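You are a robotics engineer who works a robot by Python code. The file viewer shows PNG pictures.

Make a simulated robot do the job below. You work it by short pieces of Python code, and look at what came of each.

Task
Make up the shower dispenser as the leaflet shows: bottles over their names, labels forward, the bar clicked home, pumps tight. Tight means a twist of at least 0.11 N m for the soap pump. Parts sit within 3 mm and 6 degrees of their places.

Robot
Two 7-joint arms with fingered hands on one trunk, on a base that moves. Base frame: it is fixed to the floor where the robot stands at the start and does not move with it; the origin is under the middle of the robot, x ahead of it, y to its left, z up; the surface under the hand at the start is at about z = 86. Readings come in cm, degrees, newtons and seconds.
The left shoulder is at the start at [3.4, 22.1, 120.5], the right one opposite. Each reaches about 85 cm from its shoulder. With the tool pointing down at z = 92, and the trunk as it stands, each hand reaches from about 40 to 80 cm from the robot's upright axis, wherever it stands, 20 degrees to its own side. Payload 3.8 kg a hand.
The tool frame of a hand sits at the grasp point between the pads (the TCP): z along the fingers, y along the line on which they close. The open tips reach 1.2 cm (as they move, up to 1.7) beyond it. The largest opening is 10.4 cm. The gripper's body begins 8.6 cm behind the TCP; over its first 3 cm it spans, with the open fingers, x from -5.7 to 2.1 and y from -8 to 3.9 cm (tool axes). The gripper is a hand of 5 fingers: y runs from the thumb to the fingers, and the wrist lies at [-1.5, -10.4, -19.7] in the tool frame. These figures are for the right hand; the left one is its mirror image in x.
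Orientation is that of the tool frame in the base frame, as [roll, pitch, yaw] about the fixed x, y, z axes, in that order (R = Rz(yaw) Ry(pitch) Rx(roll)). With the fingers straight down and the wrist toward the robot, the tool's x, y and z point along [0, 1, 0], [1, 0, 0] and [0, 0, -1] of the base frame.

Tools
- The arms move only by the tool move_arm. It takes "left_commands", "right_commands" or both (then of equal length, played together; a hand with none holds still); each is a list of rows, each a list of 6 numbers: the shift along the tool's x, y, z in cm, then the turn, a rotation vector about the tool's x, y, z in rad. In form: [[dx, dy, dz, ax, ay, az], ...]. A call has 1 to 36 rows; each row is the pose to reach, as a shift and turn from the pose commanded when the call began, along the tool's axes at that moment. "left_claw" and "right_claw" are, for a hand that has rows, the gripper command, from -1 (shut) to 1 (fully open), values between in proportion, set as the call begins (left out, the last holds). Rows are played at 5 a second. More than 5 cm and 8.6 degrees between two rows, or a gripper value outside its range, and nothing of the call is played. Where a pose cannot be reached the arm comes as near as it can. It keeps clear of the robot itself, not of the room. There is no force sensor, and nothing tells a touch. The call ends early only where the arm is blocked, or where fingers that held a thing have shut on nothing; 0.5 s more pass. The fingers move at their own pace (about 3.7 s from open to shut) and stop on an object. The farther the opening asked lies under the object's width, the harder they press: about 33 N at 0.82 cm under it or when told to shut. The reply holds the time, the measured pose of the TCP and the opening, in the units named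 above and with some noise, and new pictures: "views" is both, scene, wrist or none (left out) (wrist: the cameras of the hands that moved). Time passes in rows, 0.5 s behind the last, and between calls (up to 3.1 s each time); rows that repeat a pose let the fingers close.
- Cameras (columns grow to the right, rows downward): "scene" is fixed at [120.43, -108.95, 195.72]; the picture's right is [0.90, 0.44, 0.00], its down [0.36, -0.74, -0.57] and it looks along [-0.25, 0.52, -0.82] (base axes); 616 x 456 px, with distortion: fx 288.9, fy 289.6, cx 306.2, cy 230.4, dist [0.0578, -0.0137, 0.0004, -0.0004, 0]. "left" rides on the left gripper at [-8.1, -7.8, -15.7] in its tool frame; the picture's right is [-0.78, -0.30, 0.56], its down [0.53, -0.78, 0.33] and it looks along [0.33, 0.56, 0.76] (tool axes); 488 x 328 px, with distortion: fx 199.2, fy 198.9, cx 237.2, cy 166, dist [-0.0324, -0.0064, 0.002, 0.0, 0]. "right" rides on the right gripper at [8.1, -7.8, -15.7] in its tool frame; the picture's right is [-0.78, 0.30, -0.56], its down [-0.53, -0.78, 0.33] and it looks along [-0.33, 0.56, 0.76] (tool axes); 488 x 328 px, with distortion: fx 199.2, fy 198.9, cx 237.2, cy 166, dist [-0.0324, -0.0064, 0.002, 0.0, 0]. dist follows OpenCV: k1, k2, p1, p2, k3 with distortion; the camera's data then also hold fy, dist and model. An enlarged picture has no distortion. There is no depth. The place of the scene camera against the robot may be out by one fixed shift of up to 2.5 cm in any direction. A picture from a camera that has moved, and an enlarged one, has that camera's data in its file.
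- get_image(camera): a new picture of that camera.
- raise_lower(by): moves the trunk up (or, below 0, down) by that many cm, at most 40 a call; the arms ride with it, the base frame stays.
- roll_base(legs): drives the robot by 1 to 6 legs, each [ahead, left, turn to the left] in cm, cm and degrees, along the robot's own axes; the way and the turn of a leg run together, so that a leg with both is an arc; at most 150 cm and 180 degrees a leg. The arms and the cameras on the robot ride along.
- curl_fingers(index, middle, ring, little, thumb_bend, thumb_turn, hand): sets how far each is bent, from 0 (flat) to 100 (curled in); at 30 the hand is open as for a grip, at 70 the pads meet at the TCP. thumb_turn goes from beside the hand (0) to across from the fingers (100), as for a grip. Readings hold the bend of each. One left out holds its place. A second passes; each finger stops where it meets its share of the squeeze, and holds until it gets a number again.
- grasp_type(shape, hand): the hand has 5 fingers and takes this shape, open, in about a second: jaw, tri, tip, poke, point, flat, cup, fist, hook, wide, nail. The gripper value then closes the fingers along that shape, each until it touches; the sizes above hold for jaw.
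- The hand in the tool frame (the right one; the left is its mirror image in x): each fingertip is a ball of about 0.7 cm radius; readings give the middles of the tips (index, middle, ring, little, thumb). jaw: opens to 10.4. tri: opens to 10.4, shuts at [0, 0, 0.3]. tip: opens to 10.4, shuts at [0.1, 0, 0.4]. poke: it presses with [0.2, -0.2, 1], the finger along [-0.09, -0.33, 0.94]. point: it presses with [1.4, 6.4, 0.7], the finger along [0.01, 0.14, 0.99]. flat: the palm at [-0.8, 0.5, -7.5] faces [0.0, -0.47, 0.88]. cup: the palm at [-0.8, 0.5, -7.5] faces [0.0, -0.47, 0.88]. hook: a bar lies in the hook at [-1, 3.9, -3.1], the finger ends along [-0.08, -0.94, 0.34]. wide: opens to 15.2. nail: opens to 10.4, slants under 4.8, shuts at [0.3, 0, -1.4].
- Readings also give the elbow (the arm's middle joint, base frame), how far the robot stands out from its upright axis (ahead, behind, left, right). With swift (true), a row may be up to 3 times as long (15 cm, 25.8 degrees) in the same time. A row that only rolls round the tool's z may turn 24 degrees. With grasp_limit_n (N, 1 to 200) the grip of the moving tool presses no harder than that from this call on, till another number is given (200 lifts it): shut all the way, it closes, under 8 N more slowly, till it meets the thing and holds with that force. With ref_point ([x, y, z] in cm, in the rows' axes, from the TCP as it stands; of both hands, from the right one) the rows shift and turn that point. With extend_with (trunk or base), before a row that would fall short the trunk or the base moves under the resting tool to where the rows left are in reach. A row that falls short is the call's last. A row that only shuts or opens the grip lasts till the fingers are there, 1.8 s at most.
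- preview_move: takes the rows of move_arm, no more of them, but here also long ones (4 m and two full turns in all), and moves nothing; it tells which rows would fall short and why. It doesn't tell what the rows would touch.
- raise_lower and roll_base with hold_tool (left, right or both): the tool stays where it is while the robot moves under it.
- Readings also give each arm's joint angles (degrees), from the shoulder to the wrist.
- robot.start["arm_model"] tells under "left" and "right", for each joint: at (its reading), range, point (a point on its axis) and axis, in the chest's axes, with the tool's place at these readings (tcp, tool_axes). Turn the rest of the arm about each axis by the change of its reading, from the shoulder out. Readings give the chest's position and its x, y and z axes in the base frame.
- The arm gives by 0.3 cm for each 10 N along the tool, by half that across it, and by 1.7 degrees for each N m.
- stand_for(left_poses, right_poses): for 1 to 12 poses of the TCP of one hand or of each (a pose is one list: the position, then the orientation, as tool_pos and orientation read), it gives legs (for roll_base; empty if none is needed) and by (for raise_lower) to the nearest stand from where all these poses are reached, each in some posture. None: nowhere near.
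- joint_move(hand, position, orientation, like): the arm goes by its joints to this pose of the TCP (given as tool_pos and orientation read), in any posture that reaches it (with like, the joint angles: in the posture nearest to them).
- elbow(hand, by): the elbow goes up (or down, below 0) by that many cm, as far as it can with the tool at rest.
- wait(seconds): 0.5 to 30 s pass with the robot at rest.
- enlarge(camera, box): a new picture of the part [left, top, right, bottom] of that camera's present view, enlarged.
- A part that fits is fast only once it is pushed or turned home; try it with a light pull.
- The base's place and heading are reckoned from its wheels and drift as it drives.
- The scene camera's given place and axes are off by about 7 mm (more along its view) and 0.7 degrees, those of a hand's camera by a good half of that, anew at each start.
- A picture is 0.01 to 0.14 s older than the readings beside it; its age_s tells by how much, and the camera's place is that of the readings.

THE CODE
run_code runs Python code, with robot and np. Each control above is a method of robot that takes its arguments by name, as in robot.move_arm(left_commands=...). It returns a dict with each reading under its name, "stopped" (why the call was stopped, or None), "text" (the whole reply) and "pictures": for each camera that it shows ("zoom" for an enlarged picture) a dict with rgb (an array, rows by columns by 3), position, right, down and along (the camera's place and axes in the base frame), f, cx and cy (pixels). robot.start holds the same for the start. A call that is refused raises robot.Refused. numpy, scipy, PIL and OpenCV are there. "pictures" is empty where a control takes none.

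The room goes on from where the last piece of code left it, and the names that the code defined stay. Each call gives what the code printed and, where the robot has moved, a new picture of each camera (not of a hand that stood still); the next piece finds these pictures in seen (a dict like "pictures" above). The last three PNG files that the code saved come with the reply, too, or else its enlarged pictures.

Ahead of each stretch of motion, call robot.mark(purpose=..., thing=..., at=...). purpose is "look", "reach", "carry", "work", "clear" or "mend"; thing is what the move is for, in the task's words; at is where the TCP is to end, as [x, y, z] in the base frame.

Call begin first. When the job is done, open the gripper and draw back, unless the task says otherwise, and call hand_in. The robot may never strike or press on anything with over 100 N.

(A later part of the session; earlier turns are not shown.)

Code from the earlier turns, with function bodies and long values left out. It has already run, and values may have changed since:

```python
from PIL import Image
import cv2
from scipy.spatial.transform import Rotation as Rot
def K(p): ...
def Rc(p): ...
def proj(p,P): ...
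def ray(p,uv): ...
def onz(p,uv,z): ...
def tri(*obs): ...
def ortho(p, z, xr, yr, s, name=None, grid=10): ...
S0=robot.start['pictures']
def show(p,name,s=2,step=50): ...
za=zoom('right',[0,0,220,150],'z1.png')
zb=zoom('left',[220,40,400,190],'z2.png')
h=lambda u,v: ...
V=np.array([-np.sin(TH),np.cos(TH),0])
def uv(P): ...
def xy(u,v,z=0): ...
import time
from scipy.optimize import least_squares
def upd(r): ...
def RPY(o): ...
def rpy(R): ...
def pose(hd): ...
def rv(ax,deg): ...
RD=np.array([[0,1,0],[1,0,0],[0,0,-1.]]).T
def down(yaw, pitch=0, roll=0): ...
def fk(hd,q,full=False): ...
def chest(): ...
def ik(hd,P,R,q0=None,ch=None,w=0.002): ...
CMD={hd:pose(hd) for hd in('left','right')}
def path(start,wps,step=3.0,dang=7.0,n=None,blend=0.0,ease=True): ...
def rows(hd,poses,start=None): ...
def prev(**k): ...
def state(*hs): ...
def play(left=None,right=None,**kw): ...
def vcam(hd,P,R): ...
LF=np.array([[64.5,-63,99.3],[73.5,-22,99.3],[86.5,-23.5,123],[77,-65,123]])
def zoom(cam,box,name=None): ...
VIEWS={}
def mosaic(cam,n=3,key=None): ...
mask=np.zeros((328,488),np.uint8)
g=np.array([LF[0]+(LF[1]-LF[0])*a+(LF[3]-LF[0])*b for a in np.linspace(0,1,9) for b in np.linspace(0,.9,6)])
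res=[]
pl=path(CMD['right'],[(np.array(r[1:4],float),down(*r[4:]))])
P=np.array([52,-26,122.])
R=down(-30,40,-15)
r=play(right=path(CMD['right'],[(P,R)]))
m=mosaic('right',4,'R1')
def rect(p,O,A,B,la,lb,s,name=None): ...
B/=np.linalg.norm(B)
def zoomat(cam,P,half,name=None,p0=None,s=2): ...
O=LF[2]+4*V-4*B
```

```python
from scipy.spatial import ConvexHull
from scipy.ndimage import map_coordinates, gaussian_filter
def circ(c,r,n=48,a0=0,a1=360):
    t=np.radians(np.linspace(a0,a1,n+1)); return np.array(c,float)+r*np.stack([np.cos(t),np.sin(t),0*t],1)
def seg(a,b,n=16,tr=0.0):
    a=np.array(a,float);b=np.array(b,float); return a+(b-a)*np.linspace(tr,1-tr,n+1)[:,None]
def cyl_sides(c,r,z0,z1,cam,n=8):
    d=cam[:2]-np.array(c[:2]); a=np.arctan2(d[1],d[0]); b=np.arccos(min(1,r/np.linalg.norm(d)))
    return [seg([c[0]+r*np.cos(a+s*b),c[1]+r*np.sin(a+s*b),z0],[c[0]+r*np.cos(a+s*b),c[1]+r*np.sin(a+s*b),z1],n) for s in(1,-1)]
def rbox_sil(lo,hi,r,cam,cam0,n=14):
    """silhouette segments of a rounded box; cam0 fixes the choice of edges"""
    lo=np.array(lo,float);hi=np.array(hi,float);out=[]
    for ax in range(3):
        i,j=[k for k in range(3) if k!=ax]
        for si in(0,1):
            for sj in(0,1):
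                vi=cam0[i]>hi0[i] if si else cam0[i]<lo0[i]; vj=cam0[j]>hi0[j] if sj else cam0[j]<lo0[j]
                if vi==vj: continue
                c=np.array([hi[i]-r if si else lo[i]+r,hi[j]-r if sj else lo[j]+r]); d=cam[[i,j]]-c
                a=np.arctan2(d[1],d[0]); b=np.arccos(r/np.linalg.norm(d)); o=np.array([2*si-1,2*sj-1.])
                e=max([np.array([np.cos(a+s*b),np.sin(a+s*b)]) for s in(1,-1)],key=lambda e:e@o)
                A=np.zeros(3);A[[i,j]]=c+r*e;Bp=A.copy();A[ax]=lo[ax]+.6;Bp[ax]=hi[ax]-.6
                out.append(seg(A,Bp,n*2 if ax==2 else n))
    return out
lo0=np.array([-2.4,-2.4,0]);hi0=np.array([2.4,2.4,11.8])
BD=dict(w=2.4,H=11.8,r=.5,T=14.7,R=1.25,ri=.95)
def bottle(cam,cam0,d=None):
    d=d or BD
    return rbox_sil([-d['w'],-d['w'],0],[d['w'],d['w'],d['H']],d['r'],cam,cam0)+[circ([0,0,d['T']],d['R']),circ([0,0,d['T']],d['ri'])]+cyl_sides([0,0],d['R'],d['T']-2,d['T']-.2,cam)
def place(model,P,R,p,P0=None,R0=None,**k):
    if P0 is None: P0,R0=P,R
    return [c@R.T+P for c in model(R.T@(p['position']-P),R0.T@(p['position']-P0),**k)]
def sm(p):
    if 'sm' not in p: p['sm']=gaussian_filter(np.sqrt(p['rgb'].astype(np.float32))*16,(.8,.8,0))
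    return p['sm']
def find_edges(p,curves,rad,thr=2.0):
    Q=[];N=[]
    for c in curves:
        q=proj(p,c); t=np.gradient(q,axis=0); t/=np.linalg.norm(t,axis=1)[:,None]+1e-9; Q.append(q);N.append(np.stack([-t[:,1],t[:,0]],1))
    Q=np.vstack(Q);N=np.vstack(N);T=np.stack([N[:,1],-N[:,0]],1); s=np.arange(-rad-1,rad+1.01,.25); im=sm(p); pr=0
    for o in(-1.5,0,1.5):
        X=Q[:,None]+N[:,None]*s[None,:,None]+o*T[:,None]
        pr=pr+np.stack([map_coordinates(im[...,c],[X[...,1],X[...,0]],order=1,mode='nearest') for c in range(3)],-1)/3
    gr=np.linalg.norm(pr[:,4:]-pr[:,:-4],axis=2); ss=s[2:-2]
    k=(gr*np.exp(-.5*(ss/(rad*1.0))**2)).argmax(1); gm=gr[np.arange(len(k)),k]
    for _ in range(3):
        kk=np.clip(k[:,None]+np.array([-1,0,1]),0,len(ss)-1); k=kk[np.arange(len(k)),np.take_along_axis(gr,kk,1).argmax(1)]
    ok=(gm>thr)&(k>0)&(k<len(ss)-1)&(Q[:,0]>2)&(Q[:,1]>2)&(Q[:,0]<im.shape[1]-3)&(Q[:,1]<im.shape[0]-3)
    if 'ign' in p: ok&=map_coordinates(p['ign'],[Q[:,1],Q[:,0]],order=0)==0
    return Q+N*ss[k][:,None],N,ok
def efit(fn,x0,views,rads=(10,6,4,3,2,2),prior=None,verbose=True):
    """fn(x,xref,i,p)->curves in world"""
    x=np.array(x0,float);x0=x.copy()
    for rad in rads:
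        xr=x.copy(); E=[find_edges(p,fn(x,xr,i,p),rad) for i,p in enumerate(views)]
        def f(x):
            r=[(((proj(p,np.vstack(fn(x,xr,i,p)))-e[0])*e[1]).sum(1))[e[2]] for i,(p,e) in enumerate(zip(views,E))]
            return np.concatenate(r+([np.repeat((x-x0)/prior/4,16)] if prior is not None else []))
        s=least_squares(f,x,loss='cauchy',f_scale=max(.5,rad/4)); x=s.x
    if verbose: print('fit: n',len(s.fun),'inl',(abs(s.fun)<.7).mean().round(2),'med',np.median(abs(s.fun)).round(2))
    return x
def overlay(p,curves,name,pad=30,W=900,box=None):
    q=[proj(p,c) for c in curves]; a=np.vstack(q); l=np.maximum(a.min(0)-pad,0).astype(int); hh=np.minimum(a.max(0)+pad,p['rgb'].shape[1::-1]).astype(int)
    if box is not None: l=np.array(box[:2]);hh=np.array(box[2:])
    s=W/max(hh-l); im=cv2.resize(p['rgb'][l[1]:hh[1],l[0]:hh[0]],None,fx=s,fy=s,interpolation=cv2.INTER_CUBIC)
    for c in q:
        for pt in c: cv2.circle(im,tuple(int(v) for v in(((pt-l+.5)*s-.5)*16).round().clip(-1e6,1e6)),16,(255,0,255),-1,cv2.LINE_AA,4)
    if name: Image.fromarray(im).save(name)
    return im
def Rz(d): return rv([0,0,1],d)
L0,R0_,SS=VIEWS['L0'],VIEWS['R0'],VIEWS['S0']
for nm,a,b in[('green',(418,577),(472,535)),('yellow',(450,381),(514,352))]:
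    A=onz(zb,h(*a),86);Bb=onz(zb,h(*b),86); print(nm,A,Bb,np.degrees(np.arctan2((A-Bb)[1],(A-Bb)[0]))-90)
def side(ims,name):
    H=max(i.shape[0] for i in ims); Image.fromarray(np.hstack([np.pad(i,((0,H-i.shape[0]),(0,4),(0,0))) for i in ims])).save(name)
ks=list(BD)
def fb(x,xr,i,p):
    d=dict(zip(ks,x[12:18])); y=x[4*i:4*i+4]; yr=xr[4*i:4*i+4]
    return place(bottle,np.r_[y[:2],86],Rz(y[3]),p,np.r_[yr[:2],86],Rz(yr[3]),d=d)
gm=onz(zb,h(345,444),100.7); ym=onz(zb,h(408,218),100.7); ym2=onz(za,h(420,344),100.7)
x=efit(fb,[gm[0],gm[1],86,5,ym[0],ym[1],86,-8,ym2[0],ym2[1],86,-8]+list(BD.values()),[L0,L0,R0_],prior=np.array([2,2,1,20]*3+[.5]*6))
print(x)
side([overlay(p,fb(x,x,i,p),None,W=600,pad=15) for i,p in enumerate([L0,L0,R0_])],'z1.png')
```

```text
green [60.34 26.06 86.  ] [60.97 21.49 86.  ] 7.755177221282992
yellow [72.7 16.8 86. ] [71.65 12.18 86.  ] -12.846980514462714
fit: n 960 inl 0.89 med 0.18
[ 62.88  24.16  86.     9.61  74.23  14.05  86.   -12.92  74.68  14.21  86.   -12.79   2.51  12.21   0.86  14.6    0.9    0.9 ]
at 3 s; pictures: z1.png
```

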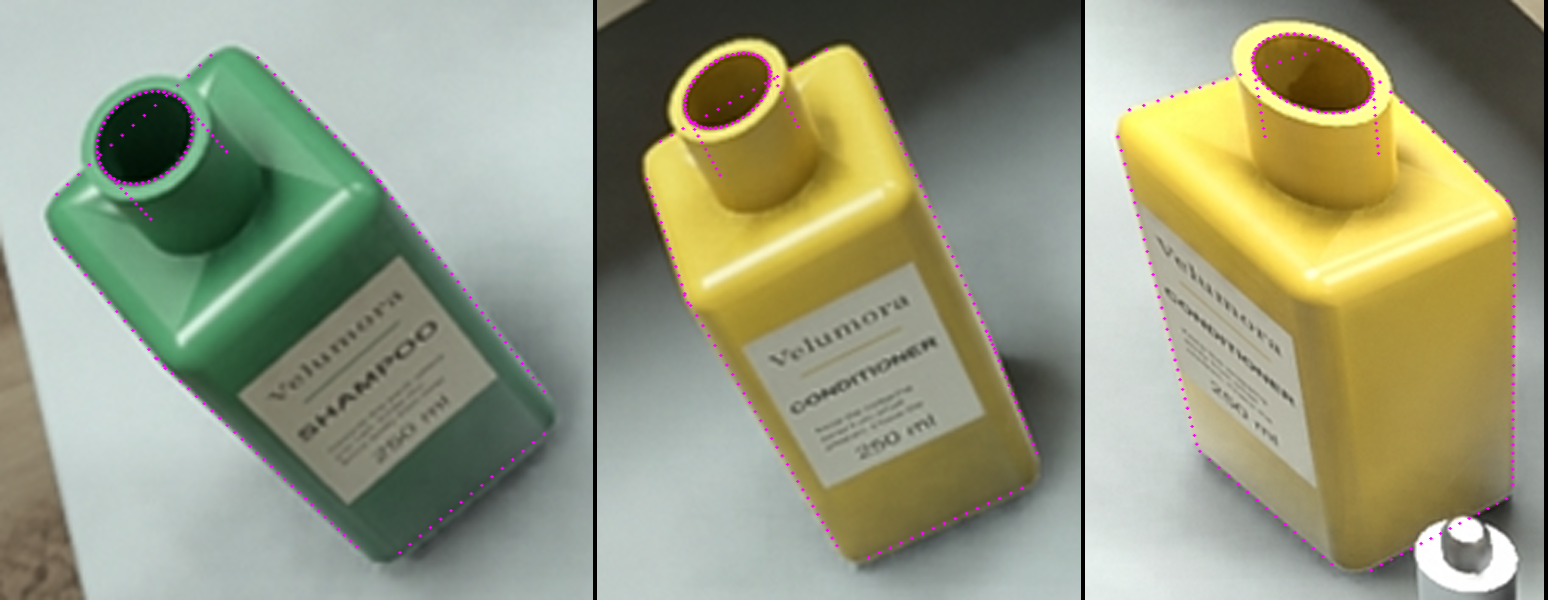

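```python
BD=dict(w=2.4,H=12.0,r=.5,T=14.6,R=1.2,ri=.9,lw=1.8,l0=3.9,l1=9.9); ks=list(BD)
def bottle(cam,cam0,d=None):
    d=d or BD; w=d['w']
    c=rbox_sil([-w,-w,0],[w,w,d['H']],d['r'],cam,cam0)+[circ([0,0,d['T']],d['R']),circ([0,0,d['T']],d['ri'])]+cyl_sides([0,0],d['R'],d['T']-2,d['T']-.2,cam)
    if cam0[0]<-4:
        q=[[-w,-d['lw'],d['l0']],[-w,d['lw'],d['l0']],[-w,d['lw'],d['l1']],[-w,-d['lw'],d['l1']]]
        c+=[seg(q[i],q[(i+1)%4],12,.08) for i in range(4)]
    return c
x=efit(fb,list(x[:12])+list(BD.values()),[L0,L0,R0_],rads=(),verbose=False) if False else np.r_[x[:12],list(BD.values())]
def fb(x,xr,i,p):
    d=dict(zip(ks,x[12:])); y=x[4*i:4*i+4]; yr=xr[4*i:4*i+4]
    return place(bottle,np.r_[y[:2],86],Rz(y[3]),p,np.r_[yr[:2],86],Rz(yr[3]),d=d)
x=efit(fb,x,[L0,L0,R0_],rads=(3,3,2,2,1.5),prior=np.array([2,2,1,20]*3+[.3]*9)); print(x)
side([overlay(p,fb(x,x,i,p),None,W=500,pad=15) for i,p in enumerate([L0,L0,R0_])],'z1.png')
XB=x.copy()
HD=dict(L=12.5,D=3.2,h=3.2,pw=2.55,pitch=6.5,py=11.35,pr=.8,ph=13.0,nr=.3,nh=13.9,bh=11.2)
def holder(cam,cam0,d=None,pockets=(1,0,-1),posts=(1,-1)):
    d=d or HD; L,D,hh,pw=d['L'],d['D'],d['h'],d['pw']; c=[]
    c+=[seg([-D,-L,hh],[-D,L,hh],40,.02),seg([D,-L,d['bh']],[D,L,d['bh']],40,.02)]
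    for k in pockets:
        y=k*d['pitch']; q=[[-pw,y-pw,hh],[-pw,y+pw,hh],[pw,y+pw,hh],[pw,y-pw,hh]]
        c+=[seg(q[i],q[(i+1)%4],12,.08) for i in range(4)]
    for s in posts:
        y=s*d['py']; c+=cyl_sides([0,y],d['pr'],hh+.3,d['ph']-.2,cam,20)+[circ([0,y,d['ph']],d['pr'],32),circ([0,y,d['nh']],d['nr'],16)]
    return c
HP0=xy(64.8,9.45,86)
overlay(L0,place(holder,HP0,Rz(-12.4),L0),'z2.png',W=1300); overlay(R0_,place(holder,HP0+[.4,.15,0],Rz(-12.4),R0_),'z3.png',W=1200);
```

```text
fit: n 1170 inl 0.9 med 0.15
[ 62.88  24.17  86.     9.62  74.25  14.04  86.   -13.51  74.69  14.22  86.   -13.45   2.5   12.18   0.81  14.58   1.2    0.9    1.93   3.92  10.03]
at 3 s; pictures: z1.png, z2.png, z3.png
```

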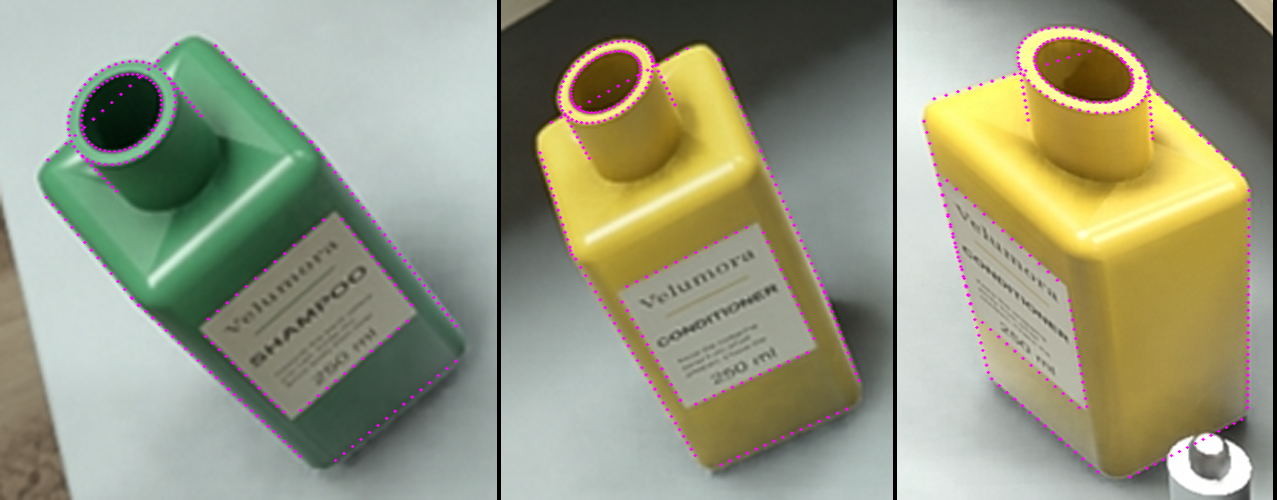

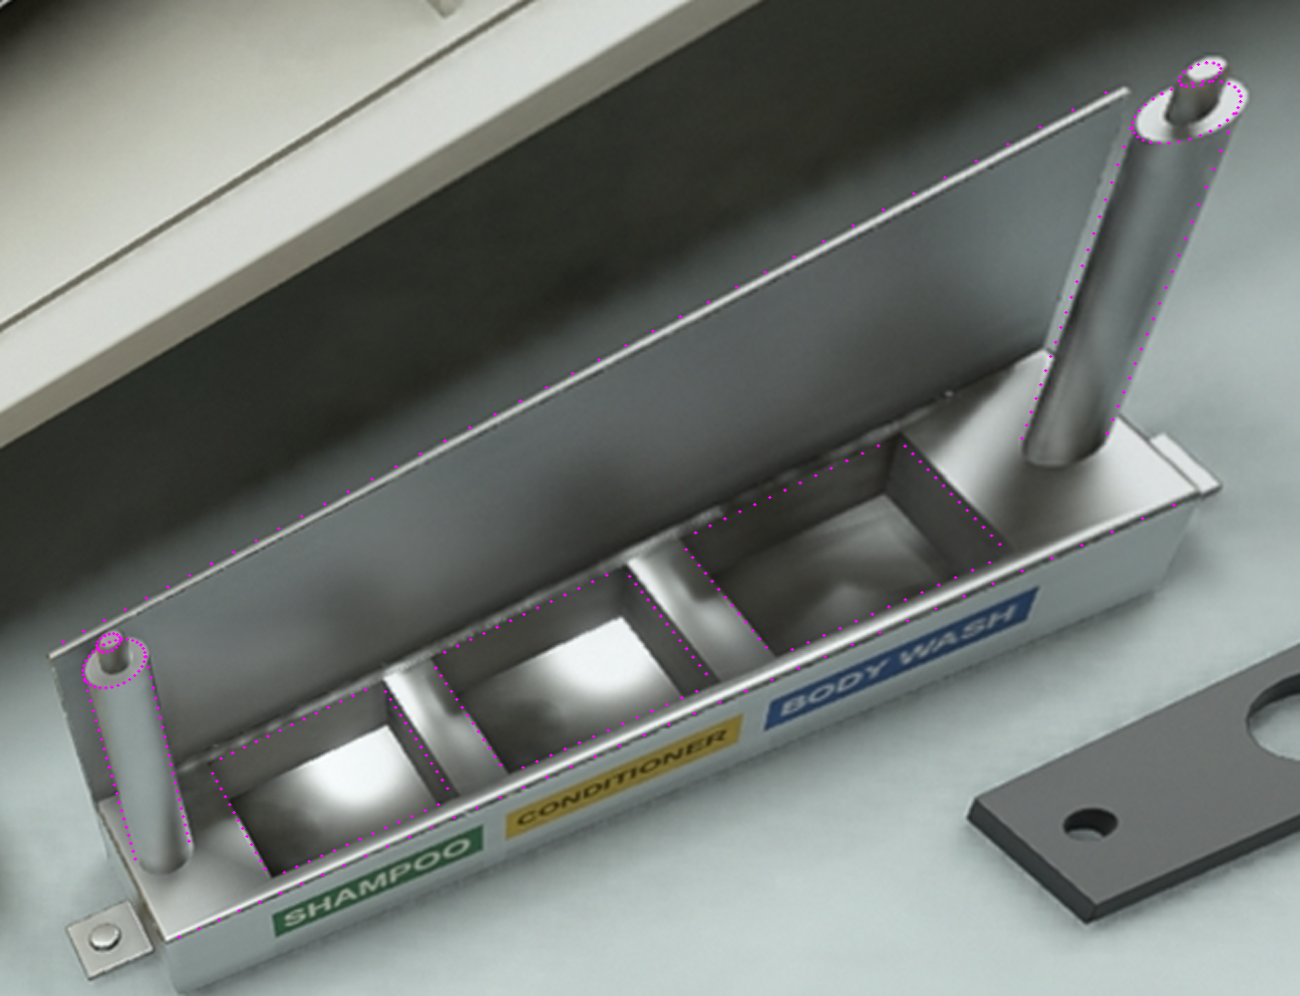

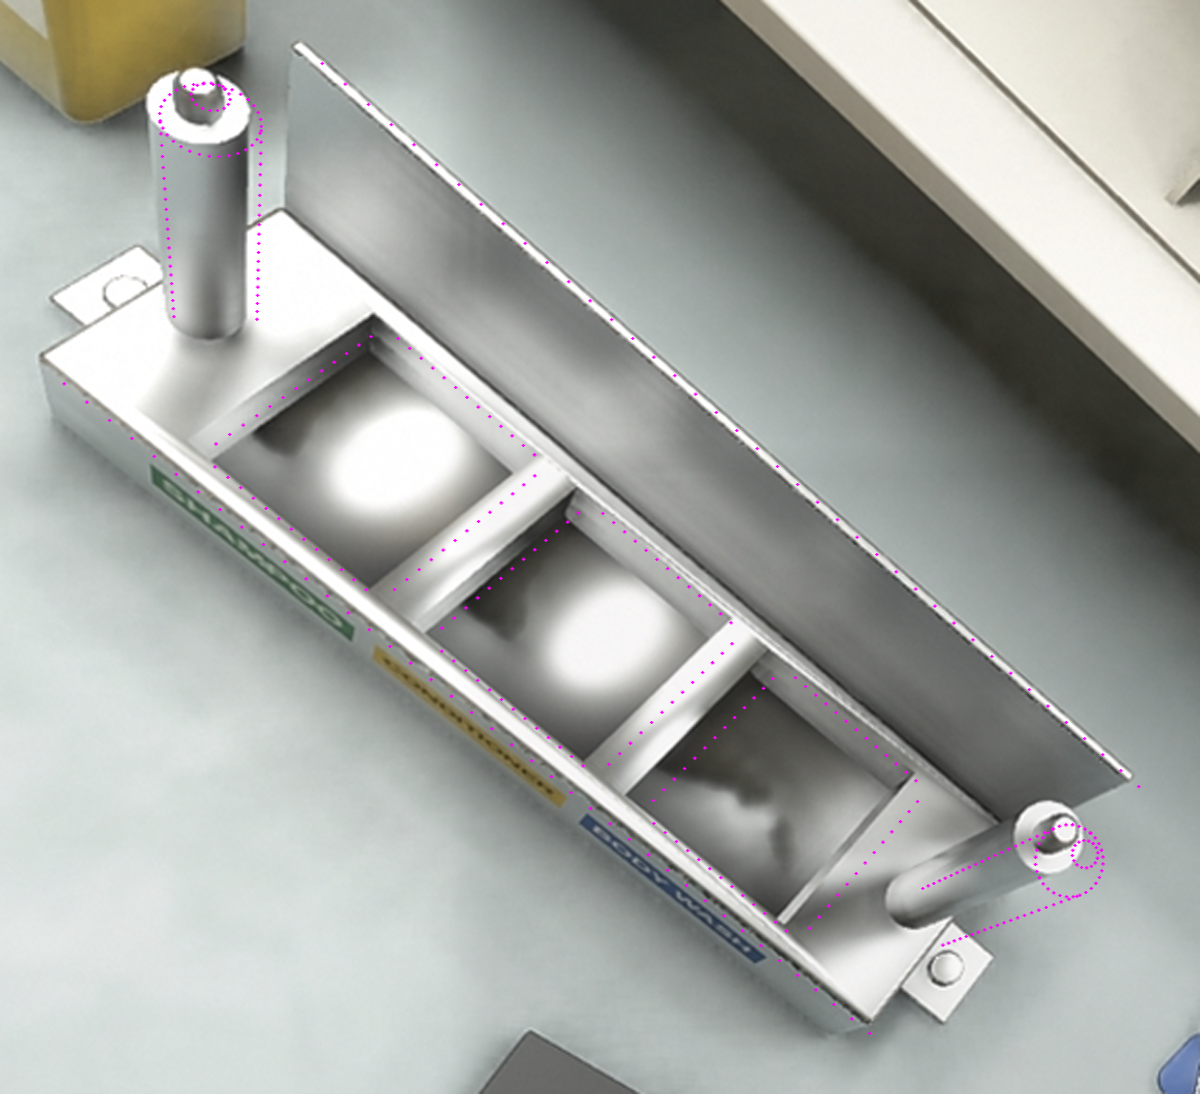

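```python
G=np.array([62.95,24.2,86]); Rg=down(9.6)
Pg=G+[0,0,14.3]-Rg@[.25,0,0]
robot.mark(purpose='reach',thing='shampoo bottle',at=Pg.tolist())
r=upd(robot.grasp_type(shape='tri',hand='left')); print(r['left_fingertips'],r['left_bend'])
r=play(left=path(CMD['left'],[(Pg+[0,0,6],Rg)]),left_claw=0.1); print(r['left_fingertips'],r['left_bend'])
L1=mosaic('left',4,'L1')
Image.fromarray(L1['rgb']).resize((1288,866)).save('z1.png')
```

```text
[[-0.93, 5.8, 0.29], [0.87, 5.85, 0.37], [2.51, -0.73, -5.26], [3.74, -0.87, -5.54], [-0.02, -5.88, 0.23]] [31.0, 30.0, 93.0, 92.0, 30.0, 97.0]
left pos [ 62.94  24.02 106.37] uv [ 56.31  36.98 106.37] err [-0.05  0.07  0.07] [0.07 0.21 0.1 ] gap 5.56 q [76.9, 42.2, -54.9, 86.1, 48.3, -84.6, 42.6] elbow [26.31, 39.87, 114.92]
t 6.5 base [-0.02, 0.06, -0.0] chest [-0.61, 0.05, 120.77] out [69.7, 36.8, 47.8, 48.8]
[[-0.93, 3.44, 0.43], [0.89, 3.61, 0.39], [2.56, -0.72, -5.59], [3.7, -0.8, -6.22], [0.04, -3.59, 0.31]] [48.0, 48.0, 95.0, 96.0, 50.0, 100.0]
at 6 s; pictures: scene, left, z1.png
```

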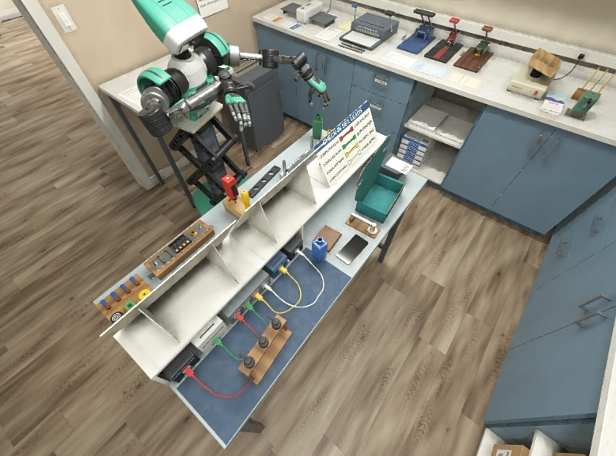

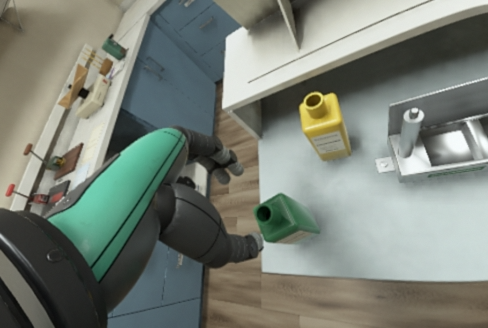

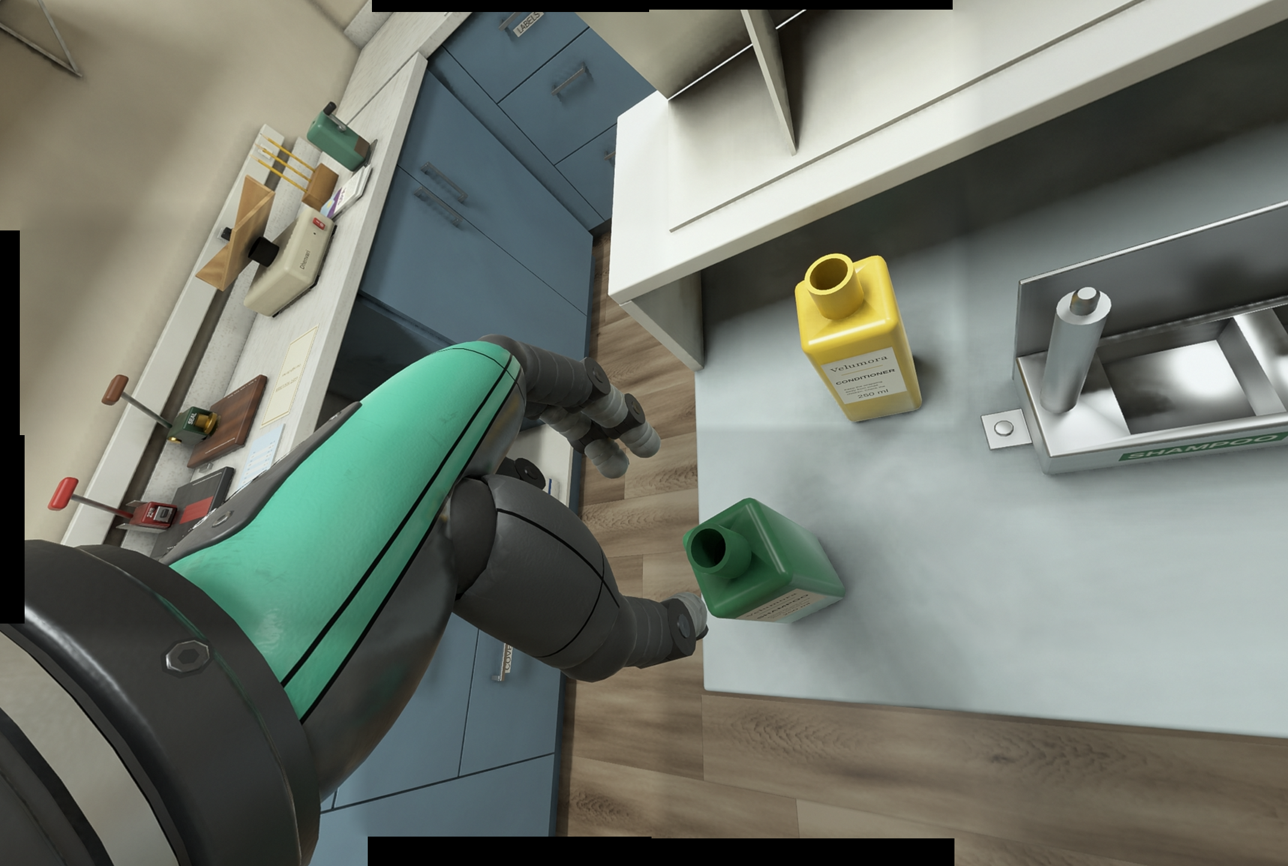

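```python
for i in range(3):
    r=robot.get_image(camera='left'); print({k:v for k,v in r.items() if k in('left_tool_pos','left_orientation','time_s')}, r['pictures']['left']['position'],r['pictures']['left']['along'].tolist())
def ball(c,r,cam,n=24):
    d=(c-cam)/np.linalg.norm(c-cam); a=np.cross(d,[0.3,0.1,1]);a/=np.linalg.norm(a);b=np.cross(d,a);t=np.linspace(0,2*np.pi,n+1)
    return c+r*(np.outer(np.cos(t),a)+np.outer(np.sin(t),b))
def tipc(p,idx=(0,1,4)):
    P,R=p['tool']; return [ball(P+R@np.array(p['tips'][i]),.7,p['position']) for i in idx]
side([overlay(L1,tipc(L1),None,W=700),overlay(L0,tipc(L0),None,W=700)],'z1.png')
BD=dict(zip(ks,XB[12:]))
overlay(L1,place(bottle,G,Rz(9.6),L1)+place(bottle,np.array([74.25,14.04,86]),Rz(-13.5),L1)+place(holder,HP0,Rz(-12.4),L1,pockets=(1,),posts=(1,))[2:],'z2.png',W=1200);
```

```text
{} [ 56.83  14.36 122.14] [0.4915, 0.4228, -0.7614]
{} [ 56.83  14.36 122.14] [0.4915, 0.4228, -0.7614]
{} [ 56.83  14.36 122.14] [0.4915, 0.4228, -0.7614]
at 6 s; pictures: z1.png, z2.png
```

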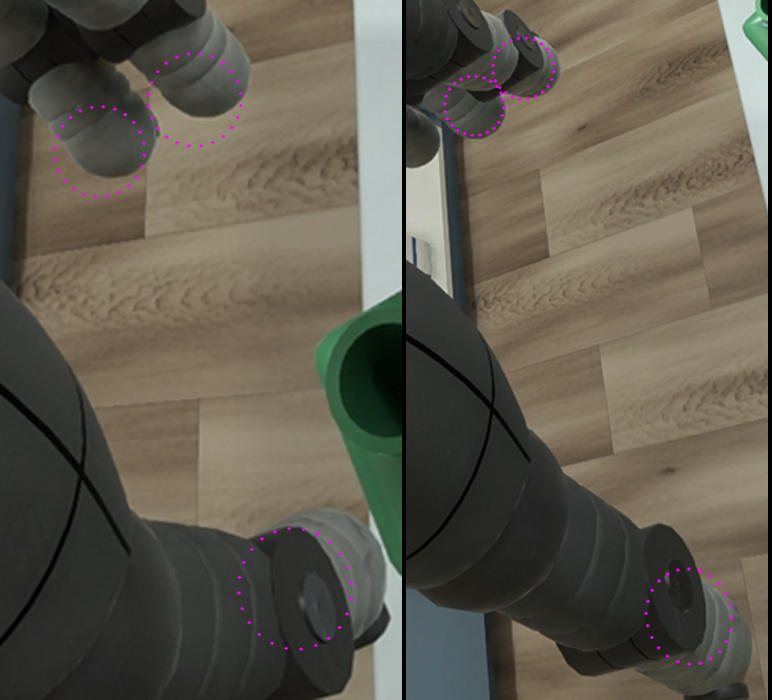

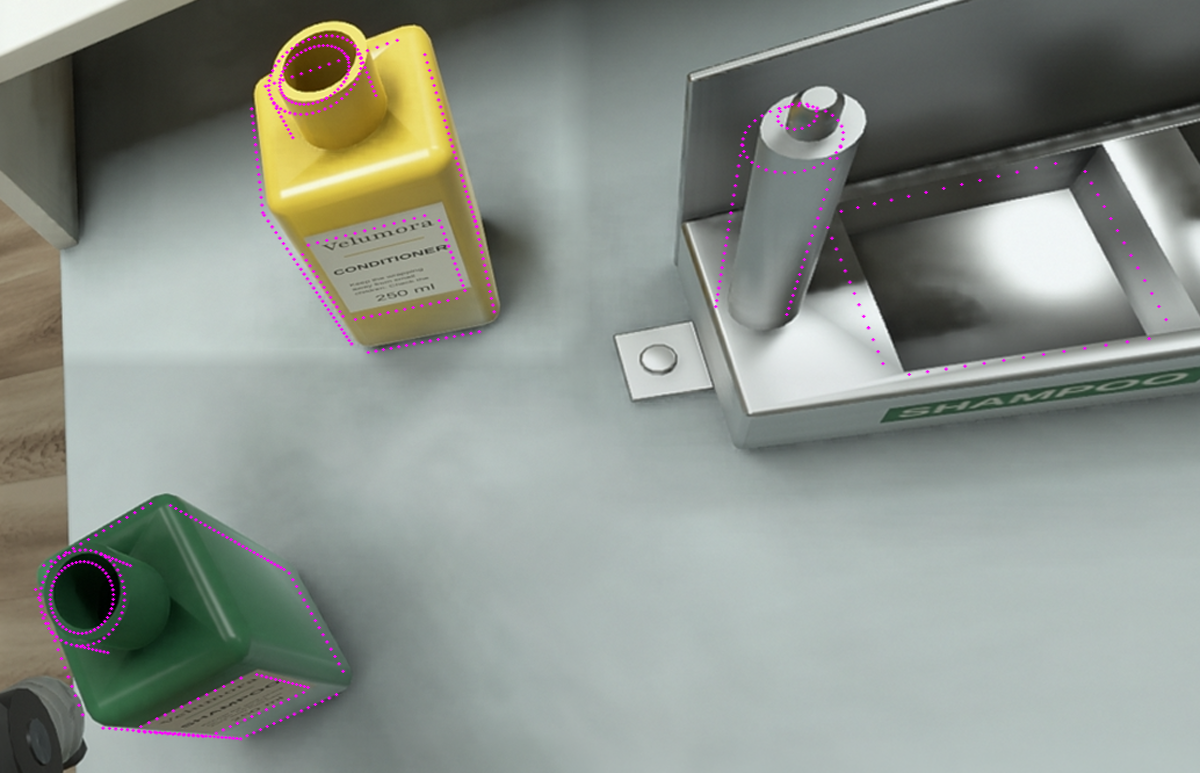

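```python
sift=cv2.SIFT_create(6000,contrastThreshold=0.012)
def handmask(p):
    M=np.zeros(p['rgb'].shape[:2],np.uint8)
    poly=np.array([[225,150],[255,122],[290,116],[335,122],[410,175],[540,185],[540,370],[340,370],[290,240],[240,285],[195,290],[195,230]],float)
    if p['cam']=='left': poly[:,0]=474.4-poly[:,0]
    if p['cam']!='scene': cv2.fillPoly(M,[((poly-[237.2,166])*p['f']/199.2+[p['cx'],p['cy']]).astype(np.int32)],1)
    M[cv2.dilate((p['rgb'].max(2)==0).astype(np.uint8),np.ones((9,9),np.uint8))>0]=1
    return M
DIRS=[rv([0,0,1],0)@np.array([[0,-1,0],[-1,0,0],[0,0,-1.]]).T]+[Rz(a-12.4)@np.array([[0,-1,0],[0,0,-1],[1,0,0.]]).T for a in(0,90,180,270)]
def feats(p):
    if 'ft' in p: return p['ft']
    g=cv2.cvtColor(p['rgb'],cv2.COLOR_RGB2GRAY); M=(1-handmask(p))*255; out=[]
    for D in DIRS:
        Kv=np.array([[900,0,1100],[0,900,1100],[0,0,1.]]); Hm=K(p)@Rc(p)@D@np.linalg.inv(Kv)
        yy,xx=np.mgrid[:2200,:2200].astype(np.float32); w=Hm[2,0]*xx+Hm[2,1]*yy+Hm[2,2]
        m=cv2.warpPerspective(M,Hm,(2200,2200),flags=cv2.WARP_INVERSE_MAP|cv2.INTER_NEAREST); m[w<=0]=0
        if (m>0).mean()<.01: out.append(None); continue
        im=cv2.warpPerspective(g,Hm,(2200,2200),flags=cv2.WARP_INVERSE_MAP|cv2.INTER_CUBIC)
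        kp,de=sift.detectAndCompute(im,cv2.erode(m,np.ones((15,15),np.uint8)))
        if len(kp)<5: out.append(None); continue
        q=np.c_[np.array([k.pt for k in kp])-.25,np.ones(len(kp))]@Hm.T; out.append((q[:,:2]/q[:,2:],de))
    p['ft']=out; return out
def camrays(p,q):
    d=np.c_[(q[:,0]-p['cx'])/p['f'],(q[:,1]-p['cy'])/p['f'],np.ones(len(q))]; return d/np.linalg.norm(d,axis=1)[:,None]
def epi(Pa,Ra,Pb,Rb,a,b):
    A=a@Ra;B=b@Rb;t=(Pb-Pa)/np.linalg.norm(Pb-Pa); na=np.cross(t,A);nb=np.cross(t,B)
    return (na*B).sum(1)/np.sqrt((na**2).sum(1)+(nb**2).sum(1))
MT={}
def match(ka,kb,tol=.02):
    pa,pb=VIEWS[ka],VIEWS[kb];A=[];B=[]
    for fa,fb_ in zip(feats(pa),feats(pb)):
        if fa is None or fb_ is None: continue
        for m,n in cv2.BFMatcher().knnMatch(fa[1],fb_[1],k=2):
            if m.distance<.75*n.distance: A.append(fa[0][m.queryIdx]);B.append(fb_[0][m.trainIdx])
    if len(A)<10: print(ka,kb,'none');return
    a=camrays(pa,np.array(A));b=camrays(pb,np.array(B)); e=epi(pa['position'],Rc(pa),pb['position'],Rc(pb),a,b); k=abs(e)<tol;a=a[k];b=b[k]
    if len(a)<15: print(ka,kb,'few');return
    E,inl=cv2.findEssentialMat(a[:,:2]/a[:,2:],b[:,:2]/b[:,2:],np.eye(3),cv2.RANSAC,.9999,1.2/800); k=inl[:,0]>0
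    MT[ka,kb]=(a[k],b[k]); print(ka,kb,len(A),len(a),k.sum())
t0=time.time()
for a,b in[('L0','L1'),('L0','R0'),('L1','R0'),('R0','R1'),('S0','L0'),('S0','L1'),('S0','R0')]: match(a,b,.03)
print(time.time()-t0)
```

```text
L0 L1 715 467 369
L0 R0 347 150 127
L1 R0 233 75 50
R0 R1 334 215 179
S0 L0 445 128 103
S0 L1 295 30 14
S0 R0 284 40 18
19.494656085968018
at 6 s; pictures: none, as the robot has not moved
```

```python
CAL={c:np.zeros(6) for c in('left','right','scene')}
def expm(w): return cv2.Rodrigues(np.radians(np.array(w,float)))[0]
def cor(p,cal=None,nz=None):
    c=(cal or CAL)[p['cam']]; M=Rc(p).T; P=p['position']+M@c[:3]; M=M@expm(c[3:])
    if nz is None: nz=p.get('nz')
    if nz is not None and p['cam']!='scene':
        E=expm(nz[3:]); T=p['tool'][0]; P=T+E@(P-T)+nz[:3]; M=E@M
    sm(p); q=dict(p); q.update(position=P,right=M[:,0],down=M[:,1],along=M[:,2]); return q
PAR={'tz':(np.array([86.]),np.array([1.])),'green':(np.array([62.95,24.2,9.6]),np.array([2,2,10.])),'yellow':(np.array([74.3,14.1,-13.5]),np.array([2,2,10.])),
     'hold':(np.array([HP0[0],HP0[1],-12.4]),np.array([2,2,5.])),'BD':(np.array(list(BD.values())),np.full(9,.3)),'HD':(np.array(list(dict(HD,pw=2.65,h=3.3,nr=.27).values())),np.full(11,.3))}
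for c in CAL: PAR['cal_'+c]=(np.zeros(6),np.array([.3]*3+[.3]*3) if c!='scene' else np.array([1.5]*3+[.6]*3))
VAL={k:v[0].copy() for k,v in PAR.items()}
NZ=np.array([.05]*3+[.1]*3)
def viewc(k,val):
    return cor(VIEWS[k],{c:val['cal_'+c] for c in CAL},val.get('nz_'+k))
def objcurves(nm,val,ref,p,**k):
    if nm=='hold': mod,d=holder,dict(zip(HD,val['HD']))
    else: mod,d=bottle,dict(zip(BD,val['BD']))
    return place(mod,np.r_[val[nm][:2],val['tz']],Rz(val[nm][2]),p,np.r_[ref[nm][:2],ref['tz']],Rz(ref[nm][2]),d=d,**k)
def solve(pairs,edges,rads,fixed=()):
    global VAL
    vs=sorted({k for pr in pairs for k in pr}|{e[0] for e in edges})
    for k in vs:
        if 'nz_'+k not in PAR and k[0]!='S': PAR['nz_'+k]=(np.zeros(6),NZ); VAL['nz_'+k]=np.zeros(6)
    keys=[k for k in PAR if k not in fixed]; ix=np.cumsum([0]+[len(VAL[k]) for k in keys])
    un=lambda x:{**VAL,**{k:x[ix[i]:ix[i+1]] for i,k in enumerate(keys)}}
    x0=np.concatenate([PAR[k][0] for k in keys]); sg=np.concatenate([PAR[k][1] for k in keys])
    for rad in rads:
        ref=dict(VAL); W={k:viewc(k,ref) for k in vs}
        E=[find_edges(W[k],objcurves(nm,ref,ref,W[k],**kw),rad) for k,nm,kw in edges]
        def f(x):
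            val=un(x); W={k:viewc(k,val) for k in vs}; r=[]
            for a,b in pairs: r.append(800*epi(W[a]['position'],Rc(W[a]),W[b]['position'],Rc(W[b]),*MT[a,b]))
            for (k,nm,kw),e in zip(edges,E): r.append((((proj(W[k],np.vstack(objcurves(nm,val,ref,W[k],**kw)))-e[0])*e[1]).sum(1))[e[2]])
            r=np.concatenate(r); c=max(.5,rad/4); r=np.sign(r)*c*np.sqrt(np.log1p((r/c)**2))
            return np.r_[r/.8,(x-x0)/sg]
        s=least_squares(f,np.concatenate([VAL[k] for k in keys]),x_scale=sg,max_nfev=15); VAL=un(s.x)
    sd=np.sqrt(np.diag(np.linalg.inv(s.jac.T@s.jac)))
    print('med',np.median(abs(s.fun)))
    for i,k in enumerate(keys): print(k,VAL[k],'+-',sd[ix[i]:ix[i+1]] if k[:2] not in('nz','BD','HD') else '')
    for c in CAL: CAL[c]=VAL['cal_'+c]
    for k in vs:
        if 'nz_'+k in VAL: VIEWS[k]['nz']=VAL['nz_'+k]
PAIRS=[('L0','L1'),('L0','R0'),('L1','R0'),('R0','R1'),('S0','L0')]
solve(PAIRS,[],(12,3))
ims=[]
for k in('L0','L1','R0'):
    p=viewc(k,VAL); ims.append(overlay(p,objcurves('yellow',VAL,VAL,p)+objcurves('hold',VAL,VAL,p,pockets=(1,),posts=(1,))[2:],None,W=600))
side(ims,'z1.png')
```

```text
med 0.12810046648681697
tz [86.] +- [1.]
green [62.95 24.2   9.6 ] +- [ 2.  2. 10.]
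yellow [ 74.3  14.1 -13.5] +- [ 2.  2. 10.]
hold [ 65.32  -4.69 -12.4 ] +- [2. 2. 5.]
BD [ 2.5  12.18  0.81 14.58  1.2   0.9   1.93  3.92 10.03] +- 
HD [12.5   3.2   3.3   2.65  6.5  11.35  0.8  13.    0.27 13.9  11.2 ] +- 
cal_left [ 0.04  0.61  0.13  0.47 -0.09  0.18] +- [0.21 0.16 0.2  0.15 0.14 0.16]
cal_right [ 0.2  -0.09 -0.61 -0.05  0.12  0.24] +- [0.1  0.2  0.12 0.12 0.15 0.15]
cal_scene [-0.59 -0.33 -0.33  0.36  0.01  0.17] +- [1.04 1.38 1.43 0.36 0.39 0.26]
nz_L0 [-0.01 -0.04 -0.01  0.01 -0.08 -0.08] +- 
nz_L1 [-0.01  0.05 -0.   -0.02  0.02  0.03] +- 
nz_R0 [ 0.   -0.03  0.03  0.05  0.06 -0.1 ] +- 
nz_R1 [ 0.02  0.02 -0.02 -0.1   0.    0.04] +-
at 6 s; pictures: z1.png
```

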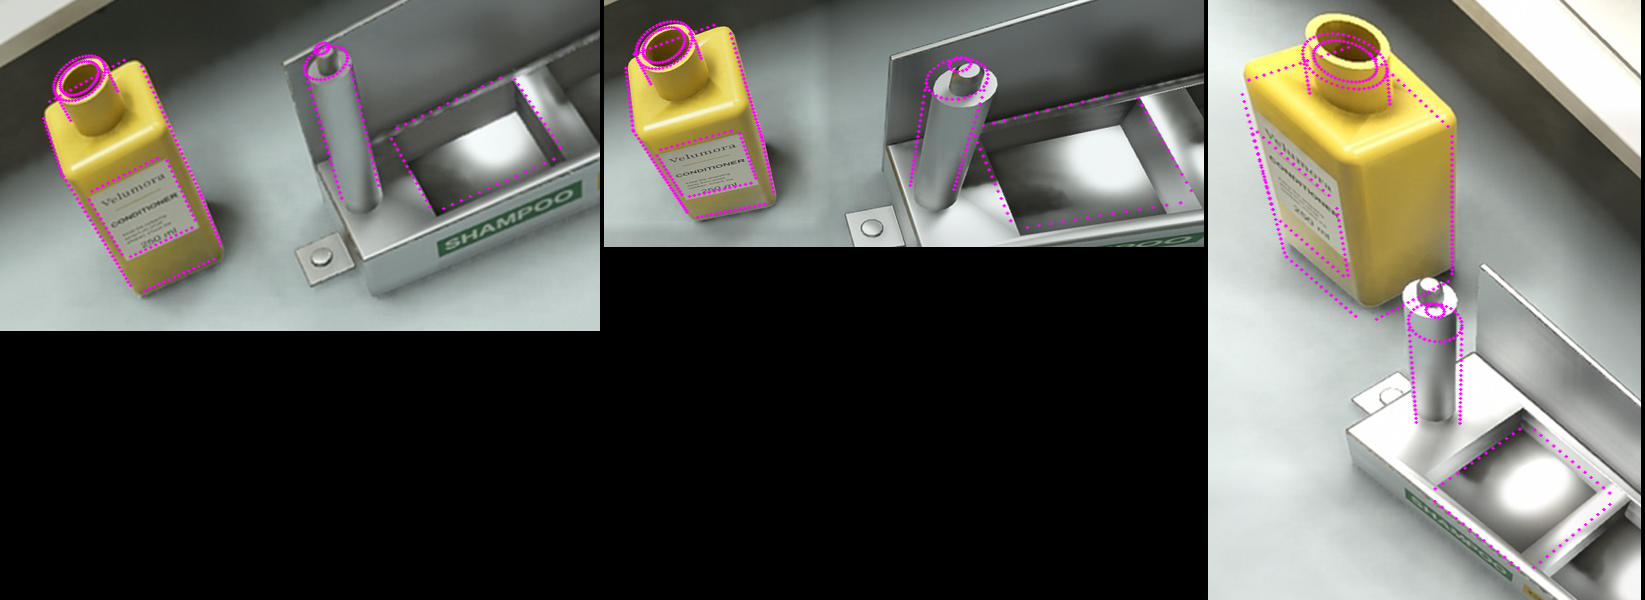

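```python
def holder(cam,cam0,d=None,pockets=(1,0,-1),posts=(1,-1),labels=(1,0,-1)):
    d=d or HD; L,D,hh,pw=d['L'],d['D'],d['h'],d['pw']; c=[]
    for k in pockets:
        y=k*d['pitch']; q=[[-pw,y-pw,hh],[-pw,y+pw,hh],[pw,y+pw,hh],[pw,y-pw,hh]]
        c+=[seg(q[i],q[(i+1)%4],12,.08) for i in range(4)]
    for s in posts:
        y=s*d['py']; c+=cyl_sides([0,y],d['pr'],hh+.3,d['ph']-.2,cam,20)+[circ([0,y,d['ph']],d['pr'],32),circ([0,y,d['nh']],d['nr'],16)]
    if cam0[0]<-8:
      for k in labels:
        y=k*d['pitch']; q=[[-D,y-d['lw'],d['l0']],[-D,y+d['lw'],d['l0']],[-D,y+d['lw'],d['l1']],[-D,y-d['lw'],d['l1']]]
        c+=[seg(q[i],q[(i+1)%4],(12,4)[i%2],(.08,.25)[i%2]) for i in range(4)]
    return c
HD=dict(L=12.5,D=3.25,h=3.3,pw=2.65,pitch=6.5,py=11.35,pr=.8,ph=13.0,nr=.25,nh=13.9,bh=11.2,lw=2.9,l0=1.0,l1=2.4)
PAR['HD']=(np.array(list(HD.values())),np.full(14,.3)); VAL['HD']=PAR['HD'][0].copy()
W={k:viewc(k,VAL) for k in('L0','R0')}
ymouth=tri((W['L0'],proj(L0,np.r_[XB[4:6],100.58])[0]),(W['R0'],proj(R0_,np.r_[XB[8:10],100.58])[0])); print(ymouth)
VAL['tz']=np.array([ymouth[0][2]-14.58]); VAL['yellow'][:2]=ymouth[0][:2]
VAL['green'][:2]=onz(W['L0'],proj(L0,np.r_[XB[0:2],100.58])[0],ymouth[0][2])[:2]
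VAL['hold'][:2]=onz(W['L0'],proj(L0,HP0+[0,0,8])[0],VAL['tz'][0]+8)[:2]
ED=[('L0','green',{}),('L1','green',{})]+[(k,n,{}) for k in('L0','L1','R0') for n in('yellow','hold')]
t0=time.time(); solve(PAIRS,ED,(5,3,2,1.5)); print(time.time()-t0)
for i,k in enumerate(('L0','L1','R0')):
    p=viewc(k,VAL); overlay(p,objcurves('yellow',VAL,VAL,p)+objcurves('hold',VAL,VAL,p)+(objcurves('green',VAL,VAL,p) if k=='L1' else []),'z%d.png'%(i+1),W=1200)
```

```text
(array([ 74.53,  14.2 , 100.69]), [0.46, 0.46])
med 0.2867508280826119
tz [86.26] +- [0.2]
green [62.72 24.19  9.29] +- [0.12 0.15 0.16]
yellow [ 74.29  14.   -13.99] +- [0.12 0.16 0.17]
hold [ 64.71  -4.46 -12.84] +- [0.11 0.16 0.11]
BD [ 2.53 11.96  0.73 14.46  1.2   0.93  1.95  3.9   9.95] +- 
HD [12.5   3.23  3.52  2.58  6.42 11.23  0.8  13.18  0.27 14.16 11.2   2.9   1.23  2.58] +- 
cal_left [-0.13  0.36  0.09  0.23  0.13  0.28] +- [0.19 0.12 0.1  0.09 0.08 0.11]
cal_right [ 0.21 -0.13 -0.6  -0.14 -0.04 -0.  ] +- [0.1  0.19 0.11 0.1  0.09 0.09]
cal_scene [-0.6  -0.15 -0.2   0.29 -0.03  0.3 ] +- [1.03 1.38 1.43 0.35 0.38 0.26]
nz_L0 [ 0.05 -0.07  0.08  0.   -0.09 -0.02] +- 
nz_L1 [-0.06  0.07 -0.08 -0.02  0.08 -0.03] +- 
nz_R0 [ 0.01 -0.03  0.02  0.06  0.1  -0.14] +- 
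nz_R1 [ 0.01  0.03 -0.02 -0.14  0.03  0.08] +- 
18.285199403762817
at 6 s; pictures: z1.png, z2.png, z3.png
```

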